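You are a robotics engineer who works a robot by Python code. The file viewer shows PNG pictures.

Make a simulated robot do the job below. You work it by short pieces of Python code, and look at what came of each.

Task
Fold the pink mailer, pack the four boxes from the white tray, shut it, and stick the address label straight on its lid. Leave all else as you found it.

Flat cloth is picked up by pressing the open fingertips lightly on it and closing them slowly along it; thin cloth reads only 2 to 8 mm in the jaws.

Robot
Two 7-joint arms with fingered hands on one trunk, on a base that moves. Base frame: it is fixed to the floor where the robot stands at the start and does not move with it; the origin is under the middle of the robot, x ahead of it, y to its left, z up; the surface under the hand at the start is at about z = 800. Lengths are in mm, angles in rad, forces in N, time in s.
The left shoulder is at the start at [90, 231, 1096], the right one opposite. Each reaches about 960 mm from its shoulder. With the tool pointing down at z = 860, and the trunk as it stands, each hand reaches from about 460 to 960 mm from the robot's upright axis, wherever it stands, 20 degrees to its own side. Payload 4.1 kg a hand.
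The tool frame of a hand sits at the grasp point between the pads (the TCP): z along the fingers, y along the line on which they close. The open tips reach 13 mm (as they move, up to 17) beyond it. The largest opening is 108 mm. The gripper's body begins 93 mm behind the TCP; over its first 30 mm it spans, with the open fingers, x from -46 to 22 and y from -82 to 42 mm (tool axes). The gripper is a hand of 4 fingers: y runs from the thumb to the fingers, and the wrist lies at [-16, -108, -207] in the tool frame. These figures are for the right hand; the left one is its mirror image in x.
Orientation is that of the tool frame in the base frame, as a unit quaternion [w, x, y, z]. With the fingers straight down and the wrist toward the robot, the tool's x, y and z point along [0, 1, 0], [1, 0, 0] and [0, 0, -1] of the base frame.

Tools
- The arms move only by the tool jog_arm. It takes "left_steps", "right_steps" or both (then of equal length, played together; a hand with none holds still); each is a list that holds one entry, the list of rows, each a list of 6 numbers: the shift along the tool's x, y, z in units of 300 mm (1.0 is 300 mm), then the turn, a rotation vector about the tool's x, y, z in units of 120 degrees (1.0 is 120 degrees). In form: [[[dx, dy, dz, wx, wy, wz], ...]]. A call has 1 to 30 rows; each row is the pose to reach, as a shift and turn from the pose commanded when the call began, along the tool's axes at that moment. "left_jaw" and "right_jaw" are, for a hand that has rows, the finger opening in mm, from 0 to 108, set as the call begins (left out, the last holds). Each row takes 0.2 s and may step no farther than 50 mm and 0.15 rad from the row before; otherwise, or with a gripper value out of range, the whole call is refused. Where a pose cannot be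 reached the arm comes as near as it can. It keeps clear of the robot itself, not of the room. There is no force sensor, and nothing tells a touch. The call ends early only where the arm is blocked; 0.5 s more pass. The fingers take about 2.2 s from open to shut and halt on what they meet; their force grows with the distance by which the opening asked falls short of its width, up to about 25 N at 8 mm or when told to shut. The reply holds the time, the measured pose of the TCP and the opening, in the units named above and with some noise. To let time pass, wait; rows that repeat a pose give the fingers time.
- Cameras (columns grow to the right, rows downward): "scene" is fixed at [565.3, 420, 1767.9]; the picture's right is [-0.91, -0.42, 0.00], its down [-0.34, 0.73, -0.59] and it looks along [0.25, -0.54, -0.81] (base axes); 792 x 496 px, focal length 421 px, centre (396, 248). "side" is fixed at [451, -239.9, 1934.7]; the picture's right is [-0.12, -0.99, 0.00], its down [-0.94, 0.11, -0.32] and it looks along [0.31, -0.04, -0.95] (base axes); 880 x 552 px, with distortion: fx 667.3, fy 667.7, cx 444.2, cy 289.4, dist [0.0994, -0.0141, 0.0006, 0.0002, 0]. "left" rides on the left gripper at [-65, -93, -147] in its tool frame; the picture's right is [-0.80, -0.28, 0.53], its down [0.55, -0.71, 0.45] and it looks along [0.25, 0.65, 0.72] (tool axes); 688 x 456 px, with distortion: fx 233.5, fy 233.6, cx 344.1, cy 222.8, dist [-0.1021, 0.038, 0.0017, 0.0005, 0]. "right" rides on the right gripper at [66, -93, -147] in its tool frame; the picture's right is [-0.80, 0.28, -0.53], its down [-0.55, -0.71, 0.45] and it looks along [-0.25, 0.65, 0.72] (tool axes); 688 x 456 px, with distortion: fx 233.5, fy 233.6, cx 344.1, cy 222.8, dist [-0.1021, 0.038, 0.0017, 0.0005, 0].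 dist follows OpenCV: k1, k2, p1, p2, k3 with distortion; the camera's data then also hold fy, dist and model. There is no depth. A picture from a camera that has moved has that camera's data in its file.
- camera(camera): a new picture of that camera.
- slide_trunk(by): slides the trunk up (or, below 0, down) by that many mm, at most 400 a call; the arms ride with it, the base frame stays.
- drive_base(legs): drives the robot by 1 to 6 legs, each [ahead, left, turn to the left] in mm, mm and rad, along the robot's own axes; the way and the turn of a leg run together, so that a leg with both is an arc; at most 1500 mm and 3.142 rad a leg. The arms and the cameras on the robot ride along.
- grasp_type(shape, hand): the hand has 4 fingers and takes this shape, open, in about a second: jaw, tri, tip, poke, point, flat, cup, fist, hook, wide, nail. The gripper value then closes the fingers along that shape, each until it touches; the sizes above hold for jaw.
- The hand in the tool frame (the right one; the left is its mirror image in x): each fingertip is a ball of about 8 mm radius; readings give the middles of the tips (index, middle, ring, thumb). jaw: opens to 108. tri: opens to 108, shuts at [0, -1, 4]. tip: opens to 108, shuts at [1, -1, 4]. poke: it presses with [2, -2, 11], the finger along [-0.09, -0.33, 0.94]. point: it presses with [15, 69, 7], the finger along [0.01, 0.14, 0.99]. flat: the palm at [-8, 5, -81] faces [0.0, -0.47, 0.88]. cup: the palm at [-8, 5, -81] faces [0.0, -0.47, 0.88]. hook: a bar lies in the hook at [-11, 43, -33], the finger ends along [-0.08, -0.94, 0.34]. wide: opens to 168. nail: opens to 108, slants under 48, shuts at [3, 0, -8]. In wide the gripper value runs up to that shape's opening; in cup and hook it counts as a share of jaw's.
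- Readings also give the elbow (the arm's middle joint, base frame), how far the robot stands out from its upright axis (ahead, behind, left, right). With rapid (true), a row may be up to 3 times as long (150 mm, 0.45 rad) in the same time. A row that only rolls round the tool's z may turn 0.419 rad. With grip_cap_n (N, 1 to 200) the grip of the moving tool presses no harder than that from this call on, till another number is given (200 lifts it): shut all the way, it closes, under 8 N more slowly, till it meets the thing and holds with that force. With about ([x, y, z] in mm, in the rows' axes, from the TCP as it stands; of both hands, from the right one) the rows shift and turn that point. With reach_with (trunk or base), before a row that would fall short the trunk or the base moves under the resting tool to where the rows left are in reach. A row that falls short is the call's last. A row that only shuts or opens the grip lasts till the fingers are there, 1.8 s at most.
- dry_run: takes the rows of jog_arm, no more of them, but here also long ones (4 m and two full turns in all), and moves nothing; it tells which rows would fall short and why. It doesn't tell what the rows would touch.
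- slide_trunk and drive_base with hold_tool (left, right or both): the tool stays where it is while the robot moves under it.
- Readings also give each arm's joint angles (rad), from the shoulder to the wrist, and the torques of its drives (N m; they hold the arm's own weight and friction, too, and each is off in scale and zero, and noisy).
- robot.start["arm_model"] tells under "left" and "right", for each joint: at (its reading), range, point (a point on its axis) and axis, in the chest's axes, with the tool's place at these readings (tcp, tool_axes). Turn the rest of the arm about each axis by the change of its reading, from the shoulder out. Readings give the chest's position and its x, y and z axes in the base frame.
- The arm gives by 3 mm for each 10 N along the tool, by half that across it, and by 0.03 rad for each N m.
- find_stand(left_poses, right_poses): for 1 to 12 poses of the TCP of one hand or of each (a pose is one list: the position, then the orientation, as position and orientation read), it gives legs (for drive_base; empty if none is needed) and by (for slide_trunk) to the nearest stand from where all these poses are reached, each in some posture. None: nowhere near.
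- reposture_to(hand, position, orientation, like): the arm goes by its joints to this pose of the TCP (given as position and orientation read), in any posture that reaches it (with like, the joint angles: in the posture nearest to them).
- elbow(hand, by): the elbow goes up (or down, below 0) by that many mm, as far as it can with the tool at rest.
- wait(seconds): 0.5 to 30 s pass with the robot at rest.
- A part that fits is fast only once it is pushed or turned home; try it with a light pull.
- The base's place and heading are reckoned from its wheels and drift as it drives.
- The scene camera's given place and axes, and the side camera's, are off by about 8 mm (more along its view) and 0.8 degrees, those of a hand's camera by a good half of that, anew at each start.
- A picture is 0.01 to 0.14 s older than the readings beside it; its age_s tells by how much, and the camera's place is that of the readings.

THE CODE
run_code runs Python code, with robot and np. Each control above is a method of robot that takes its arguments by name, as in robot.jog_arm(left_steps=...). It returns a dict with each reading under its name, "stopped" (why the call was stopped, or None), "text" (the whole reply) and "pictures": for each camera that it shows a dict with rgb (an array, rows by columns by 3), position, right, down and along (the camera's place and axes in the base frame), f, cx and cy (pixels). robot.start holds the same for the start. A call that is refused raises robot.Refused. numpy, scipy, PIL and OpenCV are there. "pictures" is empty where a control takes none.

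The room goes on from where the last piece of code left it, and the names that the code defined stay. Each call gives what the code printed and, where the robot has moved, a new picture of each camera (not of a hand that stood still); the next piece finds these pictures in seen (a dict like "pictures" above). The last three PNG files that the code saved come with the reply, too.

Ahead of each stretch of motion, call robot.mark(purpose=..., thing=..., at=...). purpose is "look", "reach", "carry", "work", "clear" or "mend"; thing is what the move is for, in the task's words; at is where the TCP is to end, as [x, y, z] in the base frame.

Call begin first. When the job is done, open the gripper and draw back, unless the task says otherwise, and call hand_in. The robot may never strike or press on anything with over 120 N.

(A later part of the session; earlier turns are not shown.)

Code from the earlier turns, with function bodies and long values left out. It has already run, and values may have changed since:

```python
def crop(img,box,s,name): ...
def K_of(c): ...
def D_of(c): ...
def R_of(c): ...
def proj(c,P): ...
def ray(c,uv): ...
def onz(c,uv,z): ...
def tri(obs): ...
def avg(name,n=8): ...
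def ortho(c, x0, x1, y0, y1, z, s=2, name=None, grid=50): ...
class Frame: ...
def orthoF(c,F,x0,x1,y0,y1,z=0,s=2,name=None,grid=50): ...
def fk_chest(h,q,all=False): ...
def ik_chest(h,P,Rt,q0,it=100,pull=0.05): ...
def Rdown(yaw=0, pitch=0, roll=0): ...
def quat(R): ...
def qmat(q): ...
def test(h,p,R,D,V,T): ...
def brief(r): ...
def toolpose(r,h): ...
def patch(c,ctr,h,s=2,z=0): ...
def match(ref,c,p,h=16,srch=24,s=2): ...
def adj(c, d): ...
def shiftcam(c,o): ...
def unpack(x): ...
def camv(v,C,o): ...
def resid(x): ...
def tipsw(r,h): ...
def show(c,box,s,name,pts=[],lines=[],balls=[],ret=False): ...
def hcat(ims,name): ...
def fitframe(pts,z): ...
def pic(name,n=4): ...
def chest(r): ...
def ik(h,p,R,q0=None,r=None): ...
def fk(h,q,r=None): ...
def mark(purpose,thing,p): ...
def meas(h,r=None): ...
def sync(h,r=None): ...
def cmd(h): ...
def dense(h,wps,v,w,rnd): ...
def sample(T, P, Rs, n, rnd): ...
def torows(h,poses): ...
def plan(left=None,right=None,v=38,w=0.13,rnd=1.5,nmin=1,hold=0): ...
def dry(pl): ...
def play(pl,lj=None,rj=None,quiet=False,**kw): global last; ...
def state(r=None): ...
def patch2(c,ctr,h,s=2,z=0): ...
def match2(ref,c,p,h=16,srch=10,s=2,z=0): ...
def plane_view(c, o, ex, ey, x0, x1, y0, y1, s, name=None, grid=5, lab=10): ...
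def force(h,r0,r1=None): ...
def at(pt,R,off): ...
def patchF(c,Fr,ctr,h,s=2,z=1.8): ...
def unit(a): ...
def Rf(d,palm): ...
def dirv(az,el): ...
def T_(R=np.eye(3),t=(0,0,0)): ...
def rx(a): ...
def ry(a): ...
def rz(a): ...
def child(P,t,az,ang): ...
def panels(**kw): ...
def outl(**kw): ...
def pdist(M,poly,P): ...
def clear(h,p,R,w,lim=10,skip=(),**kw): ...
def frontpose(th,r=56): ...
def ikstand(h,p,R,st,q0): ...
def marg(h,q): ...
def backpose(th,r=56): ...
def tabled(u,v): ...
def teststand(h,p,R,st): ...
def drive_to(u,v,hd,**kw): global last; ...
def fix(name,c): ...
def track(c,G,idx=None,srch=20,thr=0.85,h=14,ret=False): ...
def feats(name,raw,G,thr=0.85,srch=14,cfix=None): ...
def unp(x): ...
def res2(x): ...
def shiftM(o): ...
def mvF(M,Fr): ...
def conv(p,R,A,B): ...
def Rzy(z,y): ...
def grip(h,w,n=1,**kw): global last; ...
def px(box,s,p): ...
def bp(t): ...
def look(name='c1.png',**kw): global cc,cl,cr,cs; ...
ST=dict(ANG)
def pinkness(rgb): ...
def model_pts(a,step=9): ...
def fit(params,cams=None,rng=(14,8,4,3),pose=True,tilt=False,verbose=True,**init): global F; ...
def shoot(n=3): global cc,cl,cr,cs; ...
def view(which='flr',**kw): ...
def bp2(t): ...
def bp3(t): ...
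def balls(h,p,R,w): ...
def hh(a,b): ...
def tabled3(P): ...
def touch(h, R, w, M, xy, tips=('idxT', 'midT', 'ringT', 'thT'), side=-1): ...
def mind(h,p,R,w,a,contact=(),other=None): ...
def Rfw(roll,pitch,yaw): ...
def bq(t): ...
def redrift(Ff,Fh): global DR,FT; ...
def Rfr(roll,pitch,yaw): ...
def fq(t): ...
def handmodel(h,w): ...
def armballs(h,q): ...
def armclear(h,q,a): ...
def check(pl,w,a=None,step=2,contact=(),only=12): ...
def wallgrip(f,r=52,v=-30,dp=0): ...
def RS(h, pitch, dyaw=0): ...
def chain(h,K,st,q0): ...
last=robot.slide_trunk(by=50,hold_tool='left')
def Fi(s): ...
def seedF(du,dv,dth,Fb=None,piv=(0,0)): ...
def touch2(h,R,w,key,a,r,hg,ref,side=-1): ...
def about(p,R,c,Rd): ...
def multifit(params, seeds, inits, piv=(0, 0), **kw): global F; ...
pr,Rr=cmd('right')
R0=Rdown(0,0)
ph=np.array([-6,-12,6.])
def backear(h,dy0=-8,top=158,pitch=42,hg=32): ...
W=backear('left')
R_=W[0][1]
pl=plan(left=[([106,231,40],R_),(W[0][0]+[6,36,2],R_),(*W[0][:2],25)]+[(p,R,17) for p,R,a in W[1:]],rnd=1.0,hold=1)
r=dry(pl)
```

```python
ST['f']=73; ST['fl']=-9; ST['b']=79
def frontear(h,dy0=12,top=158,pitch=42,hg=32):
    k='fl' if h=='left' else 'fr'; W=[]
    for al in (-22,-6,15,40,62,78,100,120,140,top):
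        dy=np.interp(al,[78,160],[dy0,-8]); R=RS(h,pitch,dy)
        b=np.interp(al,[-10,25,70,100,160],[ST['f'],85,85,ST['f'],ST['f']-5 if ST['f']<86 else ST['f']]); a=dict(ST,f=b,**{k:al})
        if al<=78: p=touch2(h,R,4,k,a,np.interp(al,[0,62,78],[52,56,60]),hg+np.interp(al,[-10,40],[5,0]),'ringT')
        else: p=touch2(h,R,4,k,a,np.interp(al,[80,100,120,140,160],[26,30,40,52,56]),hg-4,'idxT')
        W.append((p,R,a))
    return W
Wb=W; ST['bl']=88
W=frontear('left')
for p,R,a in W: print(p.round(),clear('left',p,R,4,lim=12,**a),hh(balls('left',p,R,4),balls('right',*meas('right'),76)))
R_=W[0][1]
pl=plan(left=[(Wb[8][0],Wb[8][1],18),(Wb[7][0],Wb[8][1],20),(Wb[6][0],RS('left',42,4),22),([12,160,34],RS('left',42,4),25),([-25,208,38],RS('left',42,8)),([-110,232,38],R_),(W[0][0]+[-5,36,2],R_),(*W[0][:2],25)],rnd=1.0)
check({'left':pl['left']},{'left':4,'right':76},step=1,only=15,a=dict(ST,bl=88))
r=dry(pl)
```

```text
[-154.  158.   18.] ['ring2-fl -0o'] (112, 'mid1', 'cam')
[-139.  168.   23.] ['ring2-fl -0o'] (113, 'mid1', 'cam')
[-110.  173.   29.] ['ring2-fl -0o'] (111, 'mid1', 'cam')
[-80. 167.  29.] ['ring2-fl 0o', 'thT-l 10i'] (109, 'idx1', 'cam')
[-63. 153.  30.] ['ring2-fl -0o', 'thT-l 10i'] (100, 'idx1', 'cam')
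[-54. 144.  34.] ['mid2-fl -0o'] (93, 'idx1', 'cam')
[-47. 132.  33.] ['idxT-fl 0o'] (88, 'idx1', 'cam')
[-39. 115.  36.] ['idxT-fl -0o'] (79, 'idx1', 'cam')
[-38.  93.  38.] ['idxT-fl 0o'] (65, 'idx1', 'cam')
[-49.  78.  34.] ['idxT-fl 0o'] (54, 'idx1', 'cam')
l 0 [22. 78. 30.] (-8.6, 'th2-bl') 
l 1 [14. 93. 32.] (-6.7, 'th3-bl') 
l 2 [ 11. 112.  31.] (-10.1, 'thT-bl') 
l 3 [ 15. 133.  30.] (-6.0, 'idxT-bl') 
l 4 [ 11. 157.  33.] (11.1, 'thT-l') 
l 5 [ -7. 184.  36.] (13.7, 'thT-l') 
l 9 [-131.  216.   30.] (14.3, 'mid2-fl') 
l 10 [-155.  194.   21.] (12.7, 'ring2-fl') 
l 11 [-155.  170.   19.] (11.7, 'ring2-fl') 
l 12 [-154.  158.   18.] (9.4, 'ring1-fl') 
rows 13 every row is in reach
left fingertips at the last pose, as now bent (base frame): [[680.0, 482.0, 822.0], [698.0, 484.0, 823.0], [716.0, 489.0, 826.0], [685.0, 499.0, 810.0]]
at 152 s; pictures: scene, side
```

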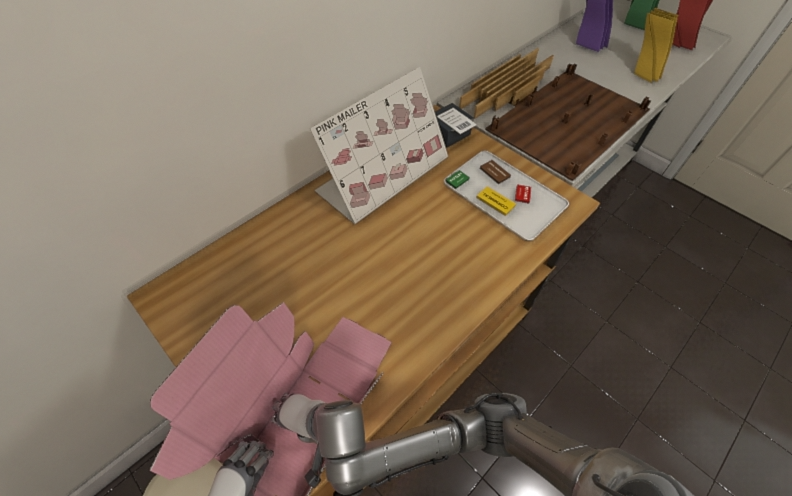

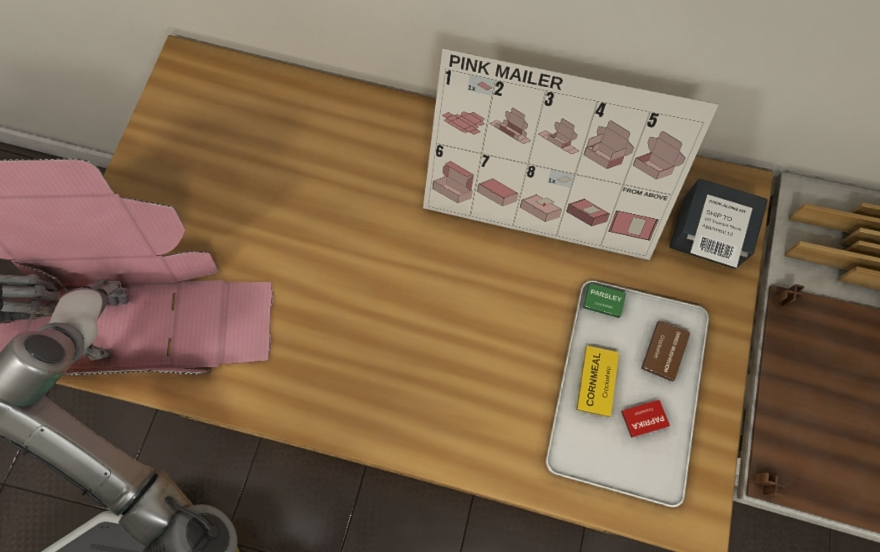

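```python
pl=plan(left=[(Wb[8][0],Wb[8][1],18),(Wb[7][0],Wb[8][1],20),(Wb[6][0]+[2,0,0],RS('left',42,4),22),([14,162,34],RS('left',42,4),25),([-25,208,38],RS('left',42,8)),([-110,232,38],R_)],rnd=1.0)
mark('reach','pink mailer front left ear',[-110,232,38])
play(pl,quiet=True)
shoot(); multifit(['f','b','fl','bl','l'],[(0,0,0)],[dict(f=72,b=78,bl=e_) for e_ in (70,80,90,100)]); state(); view()
```

```text
{'f': '75.9(0.2)', 'b': '74.1(0.1)', 'fl': '-12.9(0.5)', 'bl': '84.0(0.2)', 'l': '-0.2(0.1)'} shift [ 0.87  0.38 -0.1  -0.    0.   -0.  ] in table [-84.83 204.73] 16.97 n [('side', 153), ('scene', 180), ('left', 114), ('right', 93)] med 0.68
left at [-112.86  231.83   38.2 ] off [-1.56  0.42  0.2 ] rot [ 0.05 -0.06  0.07] w 5.1 
   q [-0.21  0.52 -0.04  2.3   1.55 -0.98 -0.91] tq [4.83 6.67 4.15 9.52 0.41 0.64 0.29] 
   tips [[-7.7, 9.6, 4.5], [10.0, 10.6, 3.7], [27.6, 10.0, 0.4], [-0.7, -10.9, 2.5]]
right at [ -4.72 -12.06  14.9 ] off [ 1.32 -0.07  8.9 ] rot [-0.38 -0.58  0.04] w 75.3 
   q [ 0.49  0.33 -0.78  1.95  0.14 -1.53  0.77] tq [ 8.01  0.95  2.1   0.9   0.81 -0.53 -0.08] 
   tips [[8.7, 46.1, 2.9], [-9.5, 45.6, 3.7], [-28.3, 45.7, -0.1], [-4.5, -46.9, 3.4]]
at 156 s; pictures: scene, left, side, c1.png, c2.png, c3.png
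```

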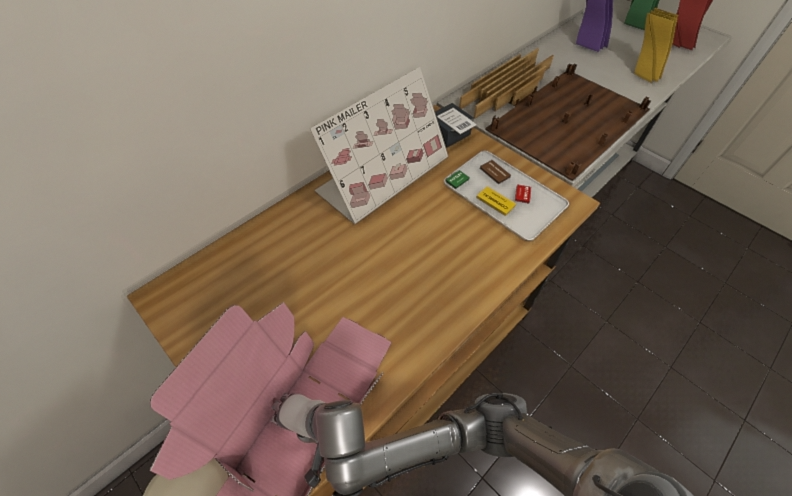

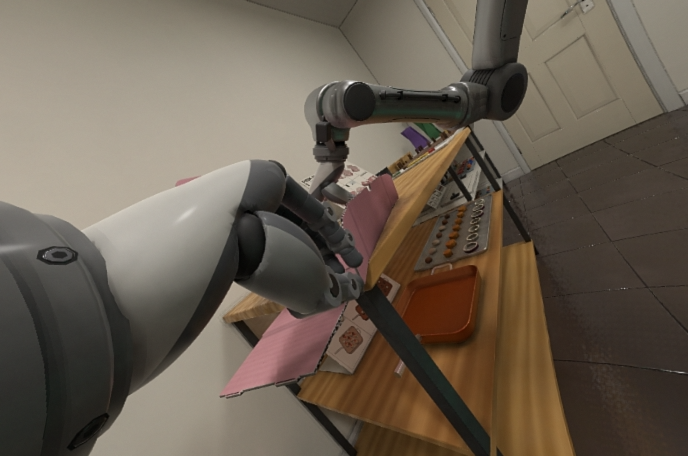

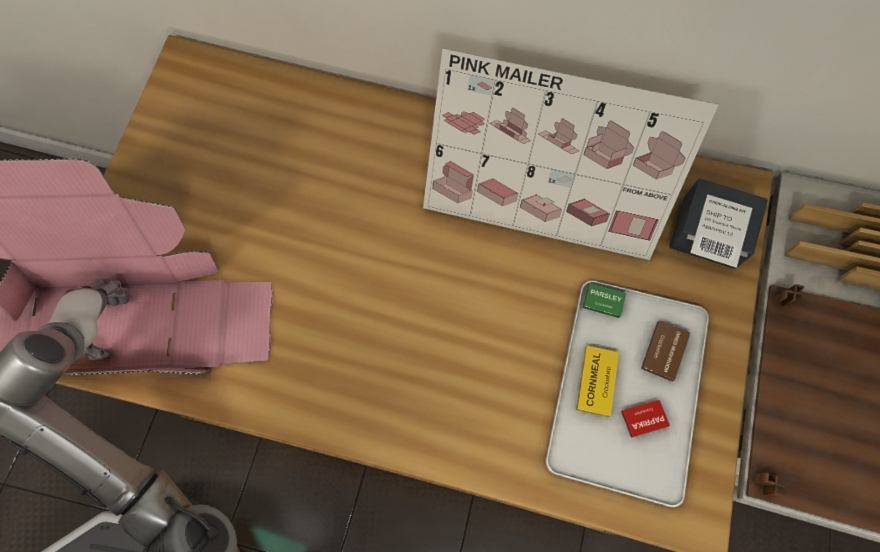

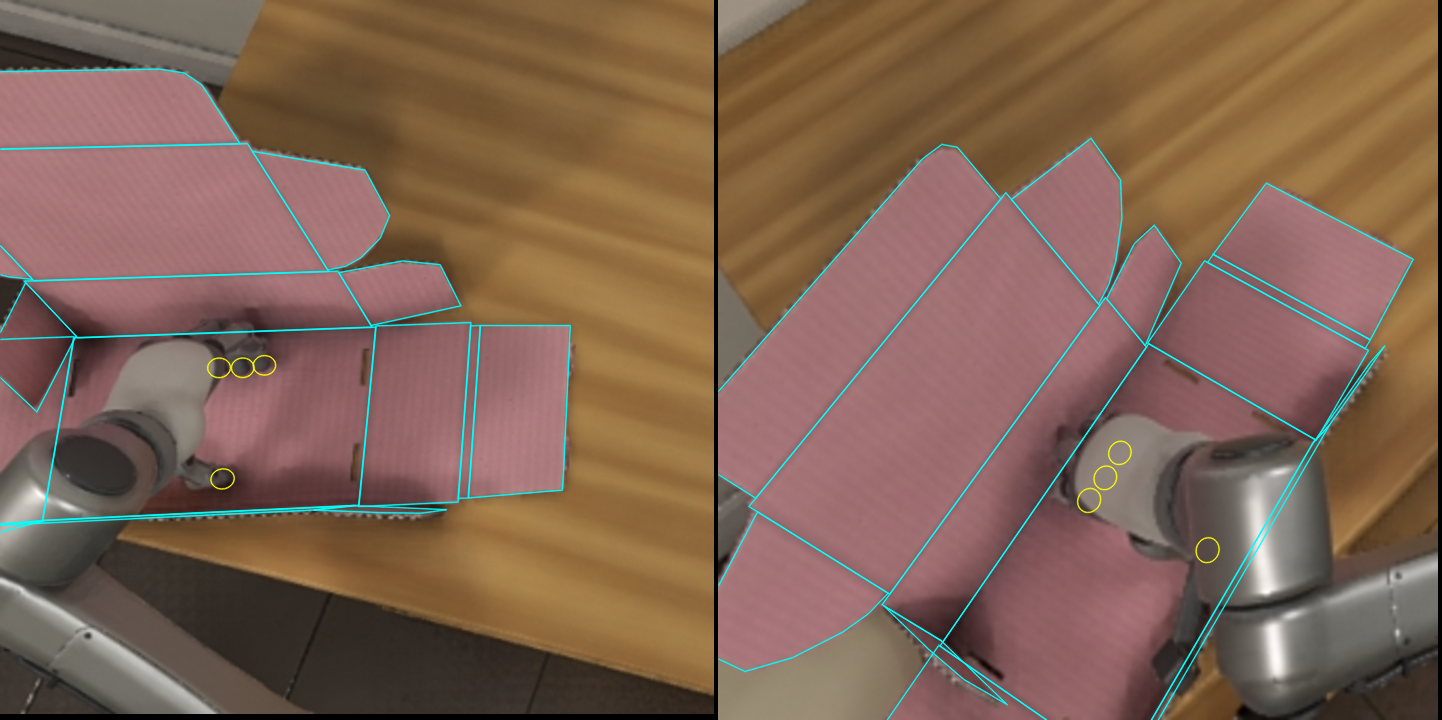

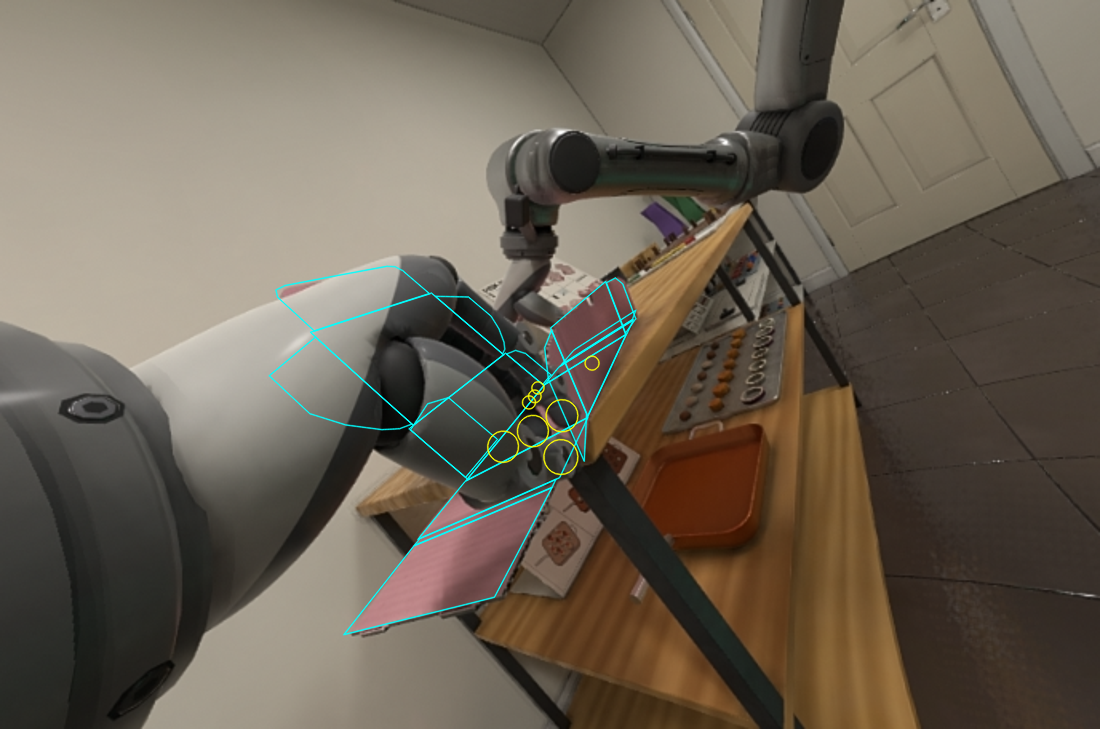

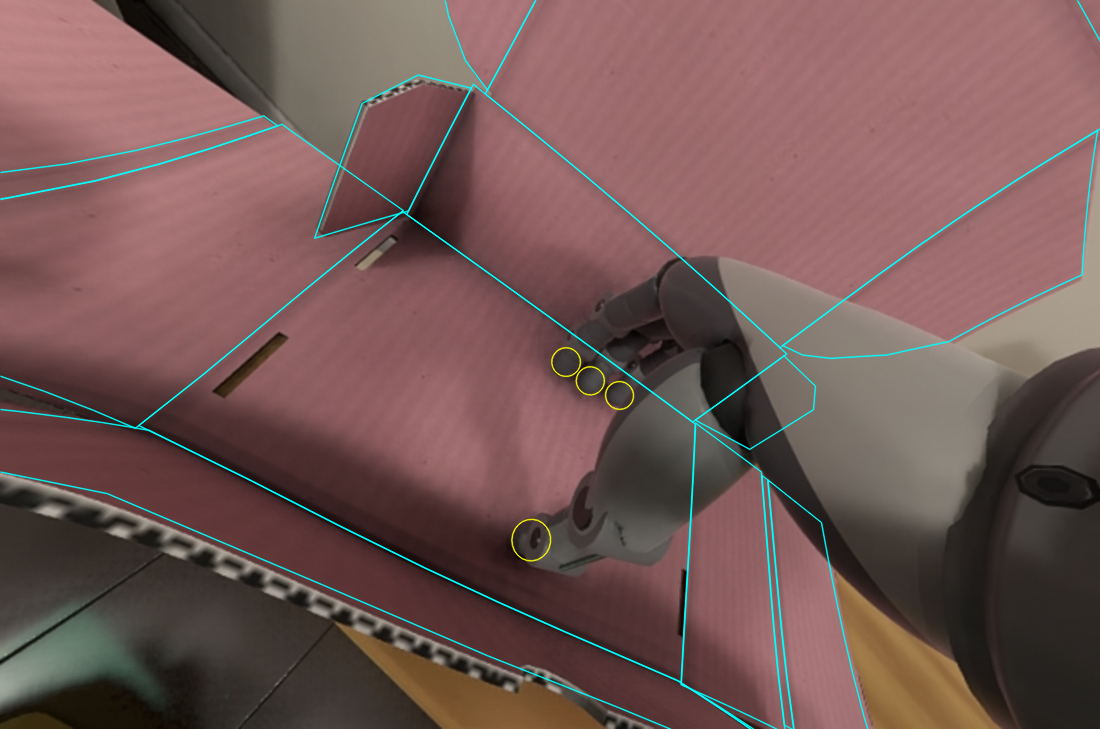

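```python
ST['f']=75
W=frontear('left',top=159)
R_=W[0][1]
pl=plan(left=[(W[0][0]+[-4,40,5],R_),(W[0][0]+[0,4,3],R_,25)]+[(p,R,17) for p,R,a in W[1:]],rnd=1.0,hold=1)
check({'left':pl['left'][:4]},{'left':4,'right':76},step=1,only=15)
print([hh(balls('left',p,R,4),balls('right',*meas('right'),76))[0] for p,R in pl['left']])
print([clear('left',p,R,4,lim=8,skip=('fl','f'),**ST) for p,R in pl['left']])
r=dry(pl)
if 'short' not in r['text']:
    mark('work','pink mailer front left ear',W[-1][0])
    play(pl,quiet=True)
    shoot(); multifit(['f','b','fl','bl','l'],[(0,0,0)],[dict(f=b_,fl=e_) for b_ in(66,74) for e_ in (145,156)]); state(); view()
```

```text
l 1 [-151.  199.   26.] (9.1, 'ring2-fl') 
l 2 [-153.  175.   24.] (8.3, 'ring2-fl') 
l 3 [-144.  166.   24.] (-1.3, 'ring2-fl') 
[152, 140, 121, 112, 111, 111, 110, 108, 102, 94, 88, 80, 70, 60, 55, 55]
[[], [], [], [], [], [], [], [], [], [], [], [], [], [], [], []]
rows 16 every row is in reach
left fingertips at the last pose, as now bent (base frame): [[778.0, 397.0, 837.0], [795.0, 393.0, 838.0], [813.0, 392.0, 841.0], [788.0, 411.0, 825.0]]
{'f': '76.1(0.1)', 'b': '74.6(0.0)', 'fl': '167.9(0.2)', 'bl': '82.8(0.3)', 'l': '-8.5(0.4)'} shift [ 4.66 -1.06 -1.39 -0.    0.   -0.  ] in table [-80.06 205.08] 15.57 n [('side', 156), ('scene', 183), ('left', 107), ('right', 75)] med 0.66
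left at [-55.77  76.95  33.  ] off [-0.67  0.28 -0.28] rot [ 0.32  0.23 -0.1 ] w 5.1 
   q [ 0.27  0.38 -0.3   1.9   1.6  -1.13 -0.98] tq [13.48  3.05  4.36 10.01  0.7   0.43  0.29] 
   tips [[-8.5, 12.1, 4.4], [9.7, 9.9, 5.2], [27.0, 10.5, 0.0], [-0.7, -10.9, 2.5]]
right at [ -6.09 -11.34  14.9 ] off [ 4.34 -0.16  8.9 ] rot [-0.21 -0.58 -0.61] w 76.7 
   q [ 0.49  0.33 -0.77  1.96  0.14 -1.54  0.78] tq [ 4.33  1.8  -0.2   1.85  1.84 -1.6  -0.38] 
   tips [[8.7, 46.1, 2.9], [-9.0, 46.3, 5.1], [-28.3, 45.7, -0.1], [-5.0, -43.9, 3.1]]
at 159 s; pictures: scene, left, side, c1.png, c2.png, c3.png
```

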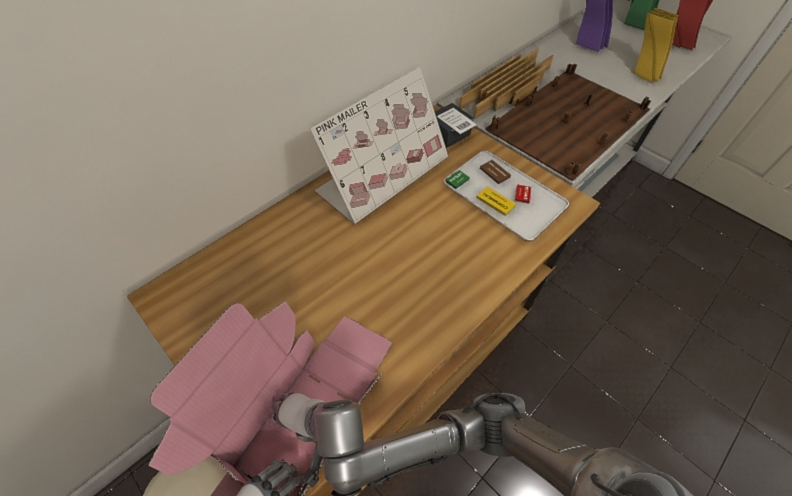

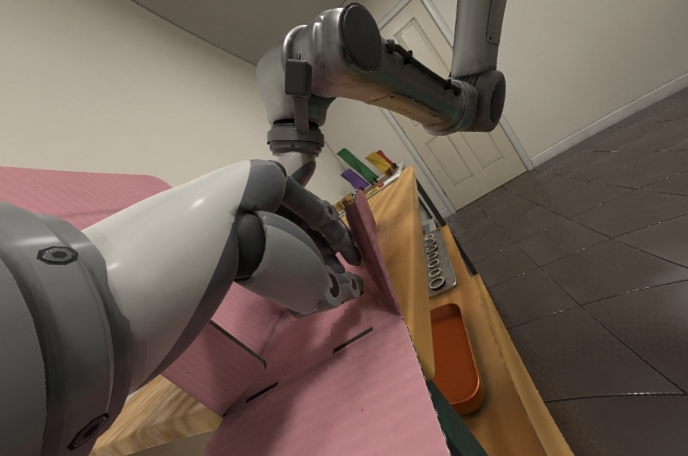

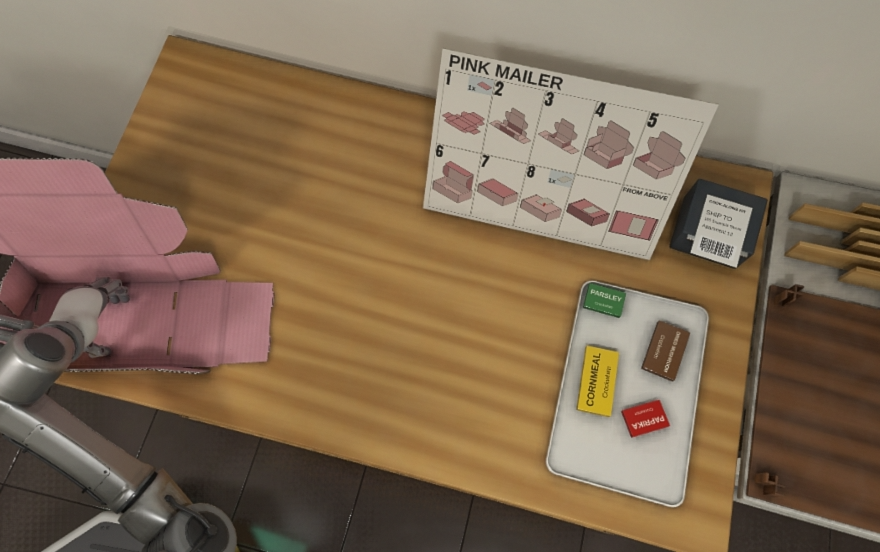

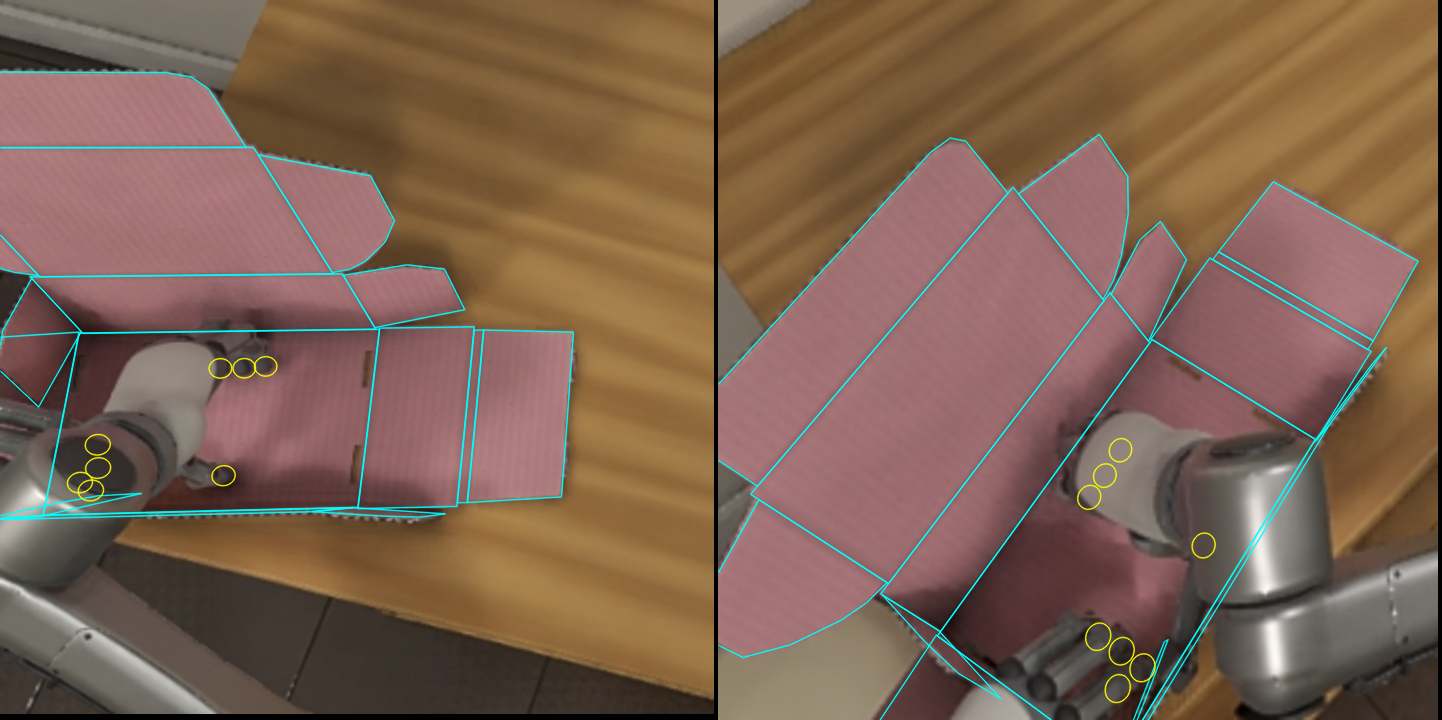

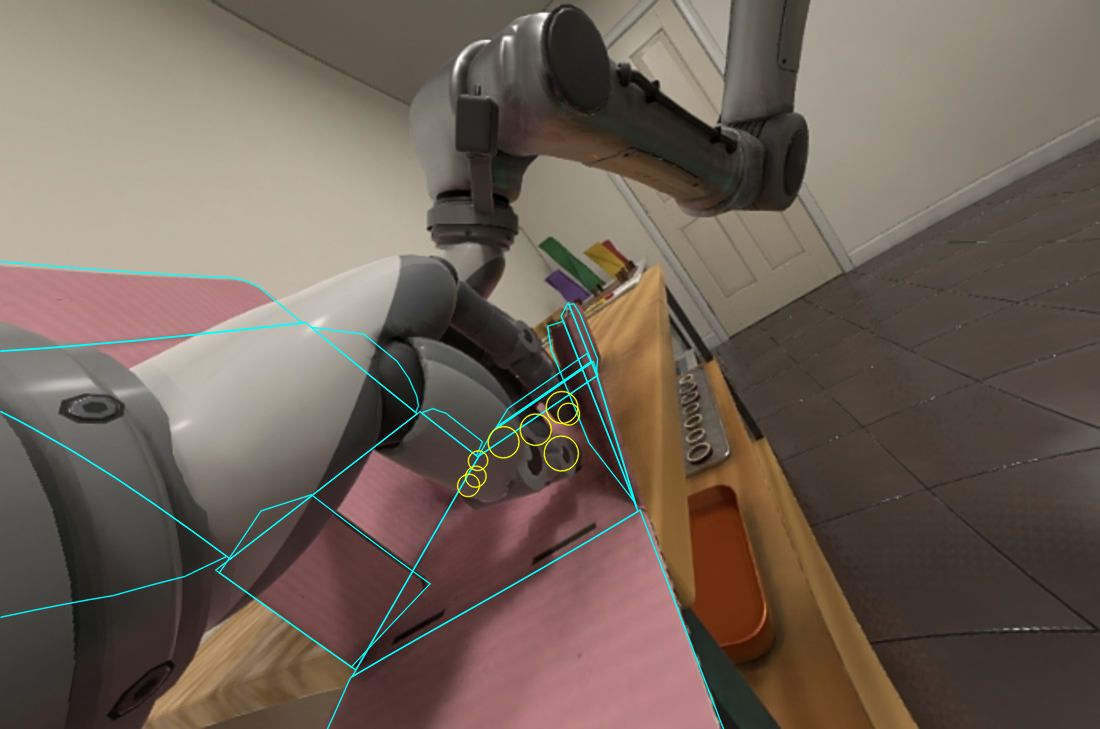

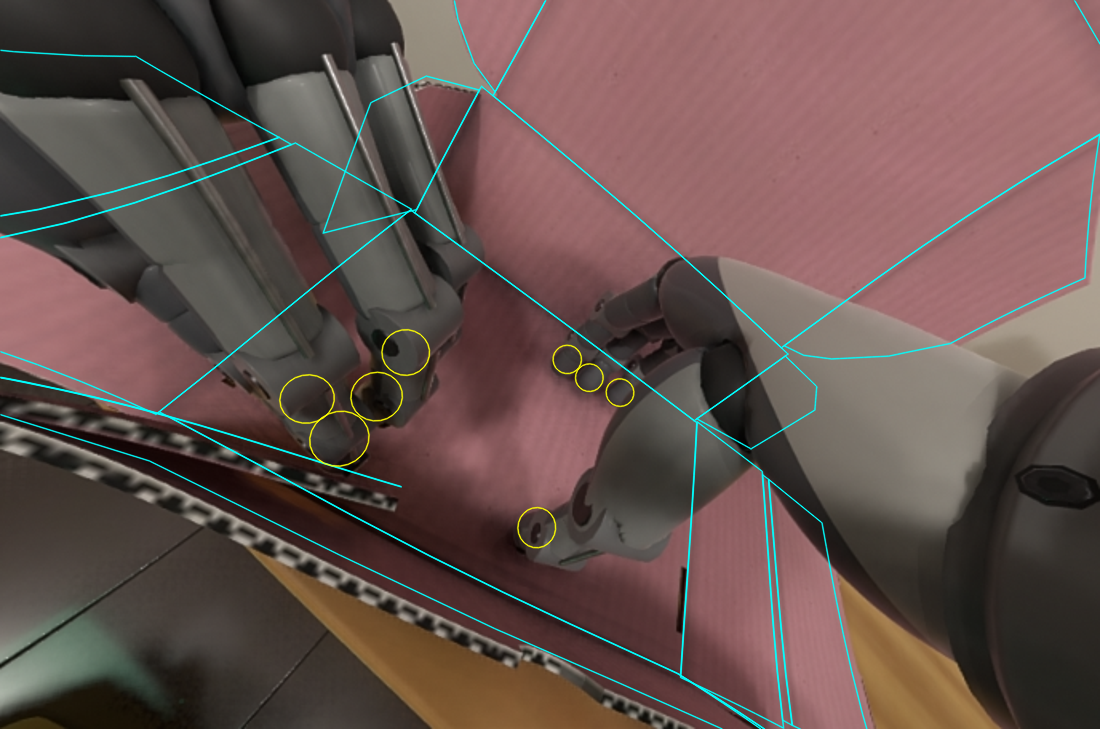

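```python
ST['f']=73; ST['l']=-4
W=frontear('left',top=159)
pl=plan(left=[(W[8][0],W[8][1],18),(W[7][0],W[8][1],20),(W[6][0]+[-2,0,0],RS('left',42,0),22),([-48,168,36],RS('left',42,0),26),([-25,280,36],RS('left',52,6)),([-12,325,5],RS('left',58,8))],rnd=1.0)
check({'left':pl['left'][4:]},{'left':4,'right':76},step=1,only=15,a=dict(ST,fl=90,l=0))
r=dry(pl)
if 'short' not in r['text']:
    mark('reach','pink mailer left side wall',[-12,325,5])
    play(pl,quiet=True)
    shoot(); multifit(['f','b','fl','bl','l'],[(0,0,0)],[dict(f=f_,fl=e_) for f_ in (68,74) for e_ in (82,92,102)]); state(); view()
```

```text
l 0 [-48. 153.  35.] (12.6, 'thT-l') 
l 1 [-45. 181.  36.] (13.6, 'thT-l') 
l 2 [-38. 215.  36.] (13.3, 'thT-li') 
l 3 [-31. 249.  36.] (13.1, 'thT-li') 
l 4 [-24. 282.  32.] (9.9, 'thT-li') 
rows 11 every row is in reach
left fingertips at the last pose, as now bent (base frame): [[845.0, 637.0, 814.0], [864.0, 639.0, 812.0], [881.0, 644.0, 815.0], [852.0, 651.0, 796.0]]
{'f': '76.4(0.2)', 'b': '74.6(0.1)', 'fl': '86.6(0.3)', 'bl': '83.4(0.2)', 'l': '-0.1(0.1)'} shift [-0.37 -0.17  0.16  0.    0.   -0.01] in table [-80.37 204.81] 15.73 n [('side', 162), ('scene', 180), ('left', 191), ('right', 105)] med 0.7
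left at [-11.64 322.52   6.2 ] off [-0.91 -2.69  1.2 ] rot [-0.07  0.15 -0.16] w 4.4 
   q [ 0.05  0.5   0.22  1.57  2.12 -1.39 -1.43] tq [10.97 12.04  4.07  9.87  1.34  0.14  0.29] 
   tips [[-9.4, 9.3, 5.7], [9.7, 9.9, 5.2], [27.0, 10.5, 0.0], [-0.7, -10.9, 2.5]]
right at [ -8.18 -10.88  15.1 ] off [1.91 0.11 9.1 ] rot [-0.29 -0.67  0.04] w 72.4 
   q [ 0.49  0.33 -0.77  1.96  0.15 -1.53  0.77] tq [ 7.8   0.46  1.16  1.84  0.99 -0.55  0.02] 
   tips [[7.5, 43.5, 4.8], [-9.9, 44.5, 3.8], [-28.3, 45.7, -0.1], [-4.9, -46.1, 1.6]]
at 162 s; pictures: scene, right, left, side, c1.png, c2.png, c3.png
```

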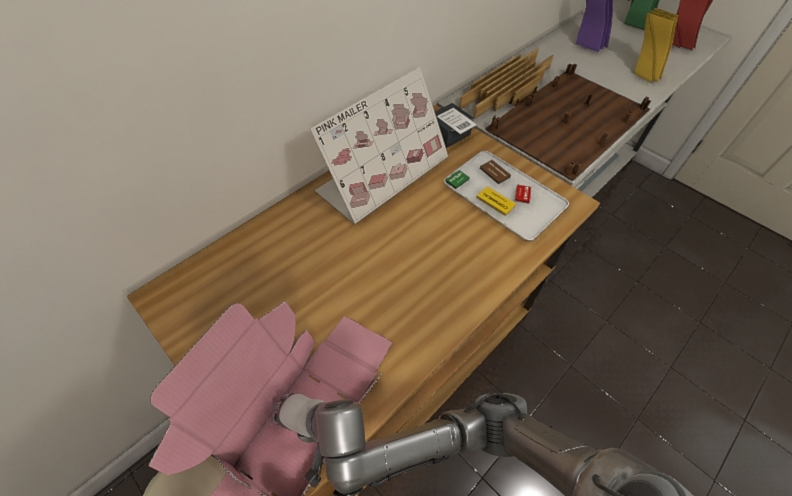

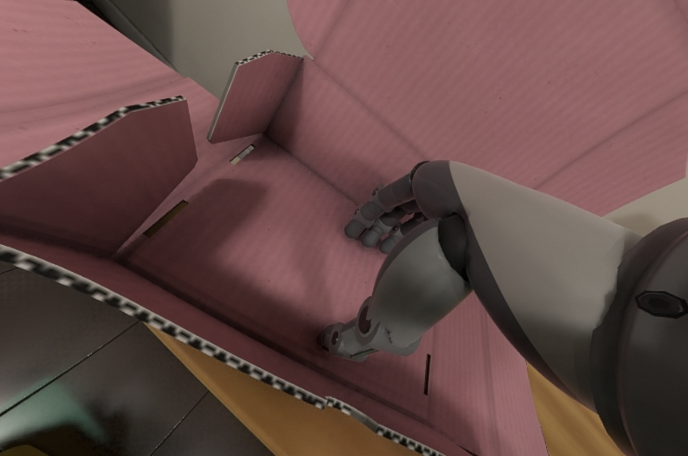

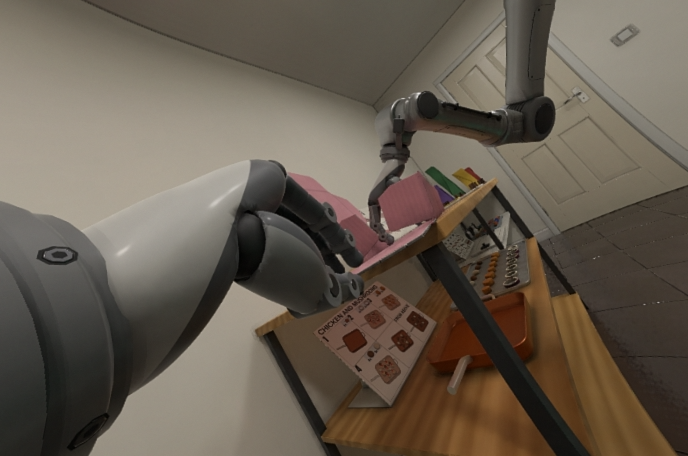

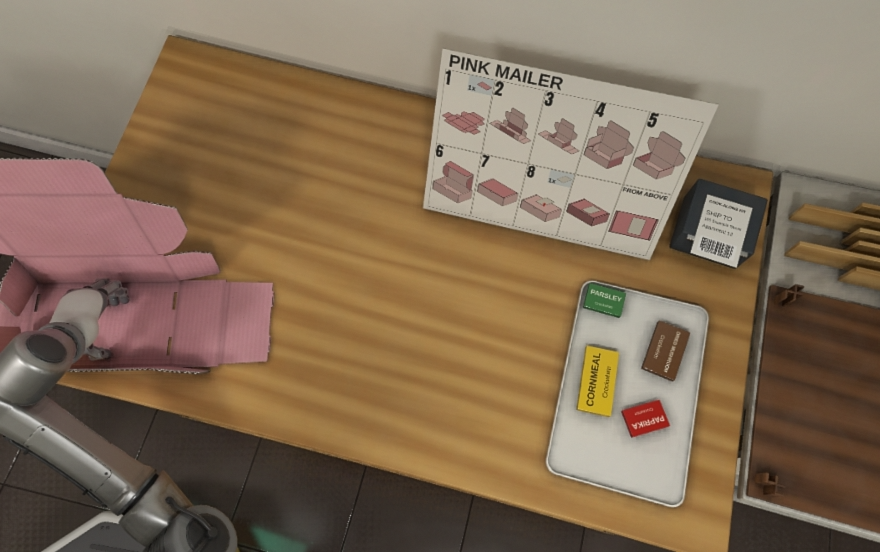

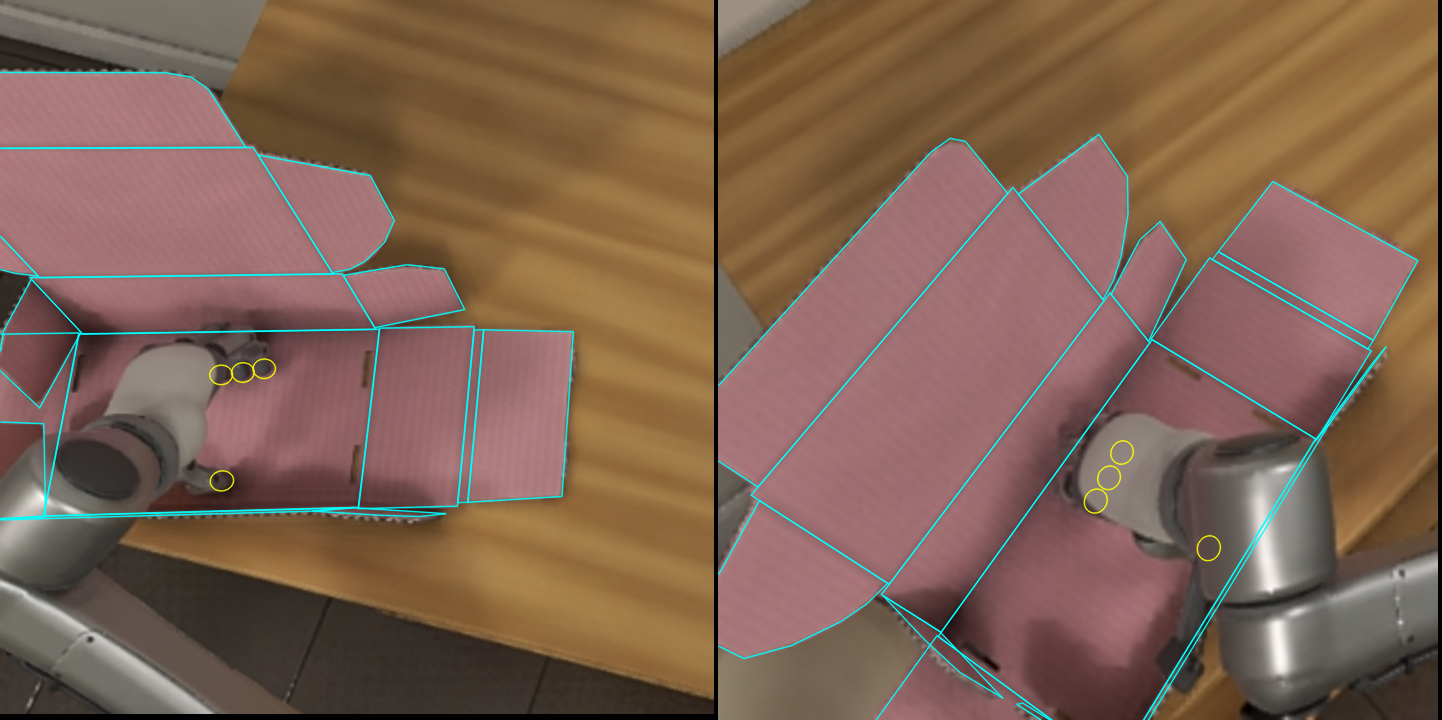

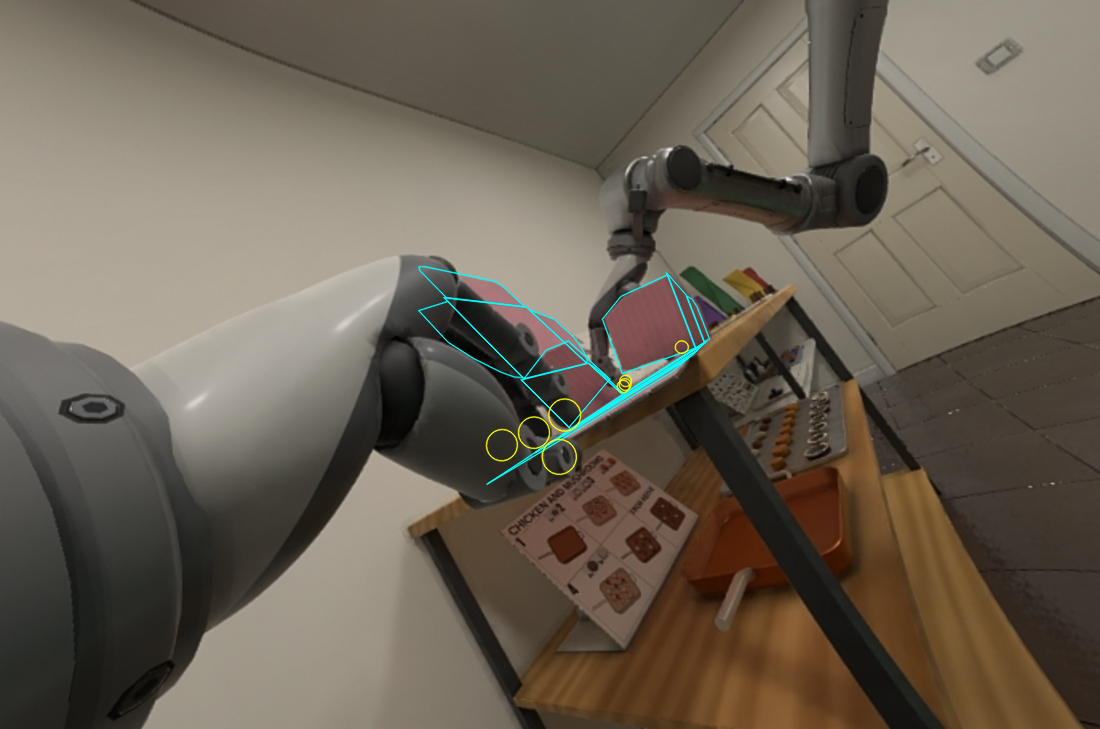

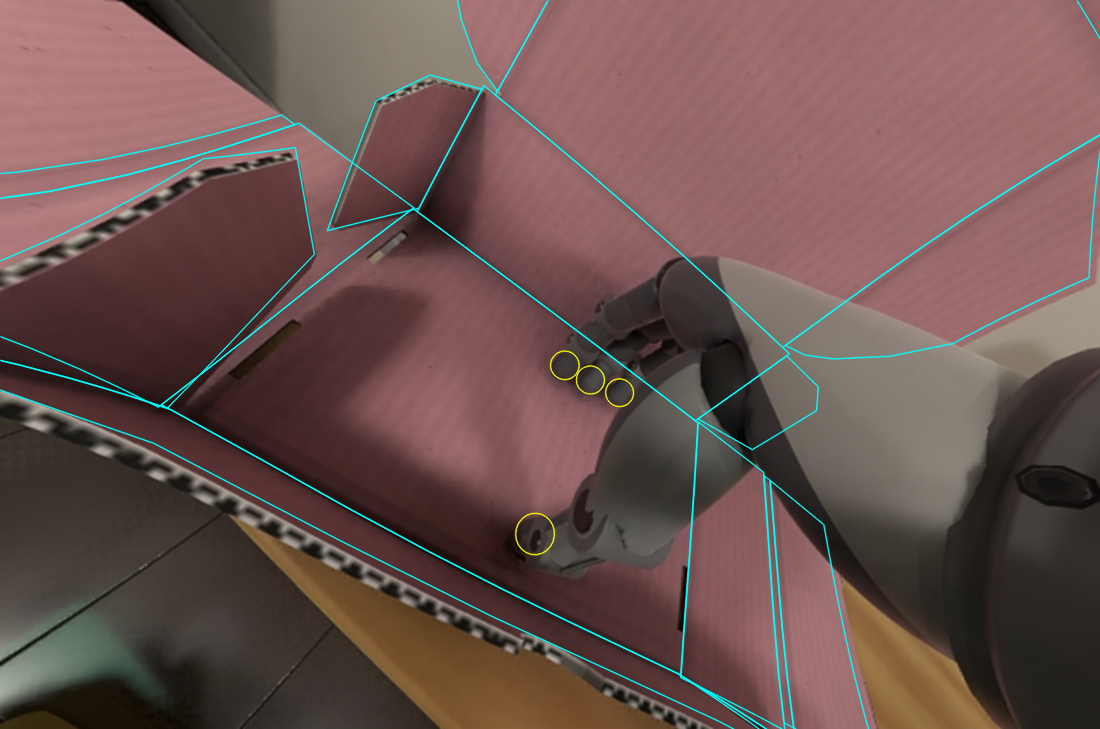

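```python
ST['f']=75
def wingtouch(h,R,w,l,l2,d,ref,uc=2):
    k=h[0]; a=dict(ST,**{k:l,k+'2':l2}); PN=panels(**a); M=PN[k+'i'][0]
    P,r_,n=balls(h,np.zeros(3),R,w); nn=-M[:3,2]; c=(M@[d,0,0,1])[:3]+[uc,0,0]
    i=n.index(ref) if ref!='dip' else n.index('mid3'); p=c+nn*(r_[i]+1)-P[i]
    fing=np.array([not x.startswith('th') for x in n])
    for it in range(15):
        m=min((pdist(*PN[kk],P[fing]+p)[0]-r_[fing]).min() for kk in(k+'i',))
        if m>-0.3: break
        p=p-nn*m
    return p,a
def roll(h,l2,d,w,uc=2,gap=0):
    # fingers on the inner wall at d, thumb on the upright outer wall
    s=1 if h=='left' else -1; best=None
    for pit in np.arange(-25,85,0.5):
        R=RS(h,pit); p,a=wingtouch(h,R,w,90,l2,d,'midT',uc); P,r_,n=balls(h,p,R,w); i=n.index('thT')
        e=abs(s*P[i,1]-(r_[i]-2.5+2.5*np.clip(pit/50,0,1))-121-gap)
        if best is None or e<best[0]-0.02: best=(e,p,R,a,pit,P[i])
    return best
def liftW(h,dy=(8,8,6,3,0,0),pits=(62,62,62,60,58,58)):
    W=[]
    for (l,l2,d,ref),dyy,pit in zip([(-4,0,52,'mid2'),(10,16,52,'mid2'),(28,26,42,'mid2'),(48,30,26,'dip'),(70,30,17,'midT'),(90,32,18,'midT')],dy,pits):
        R=RS(h,pit,dyy); p,a=wingtouch(h,R,4,l,l2,d,ref); W.append((p,R,a))
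    return W
W=liftW('left'); q=np.array(last['left_joint angles'])
for p,R,a in W:
    q,e,er=ik('left',p,R,q); print(p.round(),round(marg('left',q),2),round(e),clear('left',p,R,4,lim=14,**a),armclear('left',q,a))
for l2,d,w in((45,28,30),(55,33,44),(70,34,44),(90,36,44),(110,41,44),(135,49,44),(150,49,34),(165,49,21),(178,49,8)):
    e,p,R,a,pit,th=roll('left',l2,d,w); q,e2,er=ik('left',p,R,q)
    print(l2,round(e,1),p.round(),pit,'thumb',th.round(),round(marg('left',q),2),clear('left',p,R,w,lim=8,**a),hh(balls('left',p,R,w),balls('right',*meas('right'),76)),clear('right',*meas('right'),76,lim=20,skip=('base','f','b'),**a))
```

```text
[ -6. 238. -88.] 0.54 0 ['mid1-li -0o'] (99, '')
[ -6. 237. -25.] 0.62 0 ['mid1-li -0o'] (99, '')
[ -6. 210.  16.] 0.67 0 ['idx3-l 8o', 'mid3-ls 5o', 'mid1-li -0o'] (99, '')
[ -8. 194.  60.] 0.72 0 ['idxT-l 6o', 'idxT-ls 0o', 'idxT-li 0o'] (99, '')
[ -8. 162.  94.] 0.77 0 ['thT-l 11o', 'thT-ls 8o', 'idxT-li 0o'] (99, '')
[ -8. 125. 100.] 0.74 0 ['thT-fl 9o', 'thT-l 4o', 'thT-ls 1o', 'idxT-li -0o'] (99, '')
45 0.0 [ -8. 120.  96.] 53.5 thumb [ -6. 132.  76.] 0.76 ['thT-fl 8o', 'thT-l 2o', 'thT-ls 3o', 'idxT-li -0o'] (83, 'idx2', 'cam') ['thT-table 3']
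55 0.1 [ -8. 116.  91.] 52.5 thumb [ -5. 132.  65.] 0.76 ['thT-fl 7o', 'thT-l 3o', 'idxT-li -0o'] (75, 'midT', 'palm') ['thT-table 3']
70 0.2 [ -8. 111.  88.] 42.5 thumb [ -5. 132.  66.] 0.69 ['thT-fl 7o', 'thT-l 2o', 'idxT-li 0o'] (68, 'midT', 'palm') ['thT-table 3']
90 0.0 [ -8. 106.  82.] 30.5 thumb [ -5. 131.  64.] 0.63 ['thT-fl 6o', 'thT-l 1o', 'idxT-li -0o'] (56, 'mid2', 'palm') ['thT-table 3']
110 0.0 [ -8. 102.  74.] 16.0 thumb [ -5. 130.  62.] 0.61 ['thT-fl 5o', 'thT-l 1o', 'th3-ls 6o', 'midT-li 0o'] (45, 'mid2', 'palm') ['thT-table 3']
135 0.0 [-8. 99. 66.] -16.0 thumb [ -5. 129.  71.] 0.69 ['thT-fl 6o', 'th3-l -2o', 'th3-ls -2o', 'midT-li -0o'] (19, 'mid1', 'palm') ['thT-table 3']
150 0.0 [ -8. 105.  43.] 9.5 thumb [ -6. 130.  36.] 0.64 ['thT-fl -0o', 'thT-bl 7o', 'thT-l 0o', 'midT-li -0o'] (48, 'ring1', 'idx1') ['thT-table 3']
165 1.3 [ -8. 109.  39.] 0.0 thumb [ -7. 128.  36.] 0.65 ['thT-fl -2o', 'thT-bl 8o', 'thT-l -1o', 'th2-ls 6o', 'midT-li 0o'] (49, 'mid1', 'palm') ['thT-table 3']
178 3.7 [ -8. 113.  34.] 0.0 thumb [ -8. 126.  31.] 0.65 ['thT-fl -5o', 'thT-bl 7i', 'thT-l -4o', 'th2-ls 7i', 'midT-li 0o'] (55, 'mid1', 'palm') ['thT-table 3']
at 162 s; pictures: none, as the robot has not moved
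```

```python
R_=W[0][1]
pl=plan(left=[([-8,318,-70],R_),([-6,290,-94],R_),([-6,240,-90],R_)]+[(p,R,24) for p,R,a in W[1:-1]]+[(*W[-1][:2],16)],rnd=1.2)
check({'left':pl['left'][:7]},{'left':4,'right':76},step=1,only=25)
r=dry(pl)
if 'short' not in r['text']:
    mark('work','pink mailer left side wall',W[-1][0])
    play(pl,quiet=True)
    shoot(); multifit(['f','b','fl','bl','l','l2'],[(0,0,0)],[dict(l=l_,l2=e_,fl=88,bl=88) for l_,e_ in ((90,32),(82,45),(90,20),(75,60))]); state(); view()
```

```text
l 0 [-10. 324. -10.] (24.3, 'idxT-li') 
l 4 [ -6. 246. -87.] (12.8, 'mid1-li') 
l 5 [ -6. 239. -67.] (-7.6, 'mid1-li') 
l 6 [ -6. 238. -44.] (-8.2, 'ring2-li') 
rows 17 every row is in reach
left fingertips at the last pose, as now bent (base frame): [[828.0, 440.0, 906.0], [847.0, 437.0, 907.0], [864.0, 440.0, 910.0], [837.0, 451.0, 890.0]]
{'f': '77.2(0.2)', 'b': '74.7(0.1)', 'fl': '88.5(0.5)', 'bl': '93.1(0.3)', 'l': '95.3(0.3)', 'l2': '8.4(0.6)'} shift [ 0.05  0.12 -0.02 -0.    0.   -0.  ] in table [-80.35 204.94] 15.71 n [('side', 158), ('scene', 199), ('left', 62), ('right', 71)] med 0.63
left at [ -7.91 124.31 100.2 ] off [ 0.18 -0.15 -0.16] rot [ 0.29  0.2  -0.07] w 5.9 
   q [ 0.24  0.36 -0.04  1.84  1.86 -1.15 -1.1 ] tq [14.3   3.44  2.83 10.18  1.26  0.57  0.25] 
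   tips [[-8.3, 8.0, 3.0], [10.3, 8.9, 3.7], [27.0, 10.5, 0.0], [-0.7, -10.9, 2.5]]
right at [ -8.14 -10.89  15.2 ] off [2.   0.22 9.2 ] rot [-0.31 -0.34  0.04] w 74.3 
   q [ 0.49  0.33 -0.77  1.96  0.15 -1.54  0.77] tq [ 7.04  1.03  1.37  1.88  0.96 -0.51  0.01] 
   tips [[7.5, 43.5, 4.8], [-9.9, 44.5, 3.8], [-28.3, 45.7, -0.1], [-5.1, -46.1, 2.8]]
at 166 s; pictures: scene, left, side, c1.png, c2.png, c3.png
```

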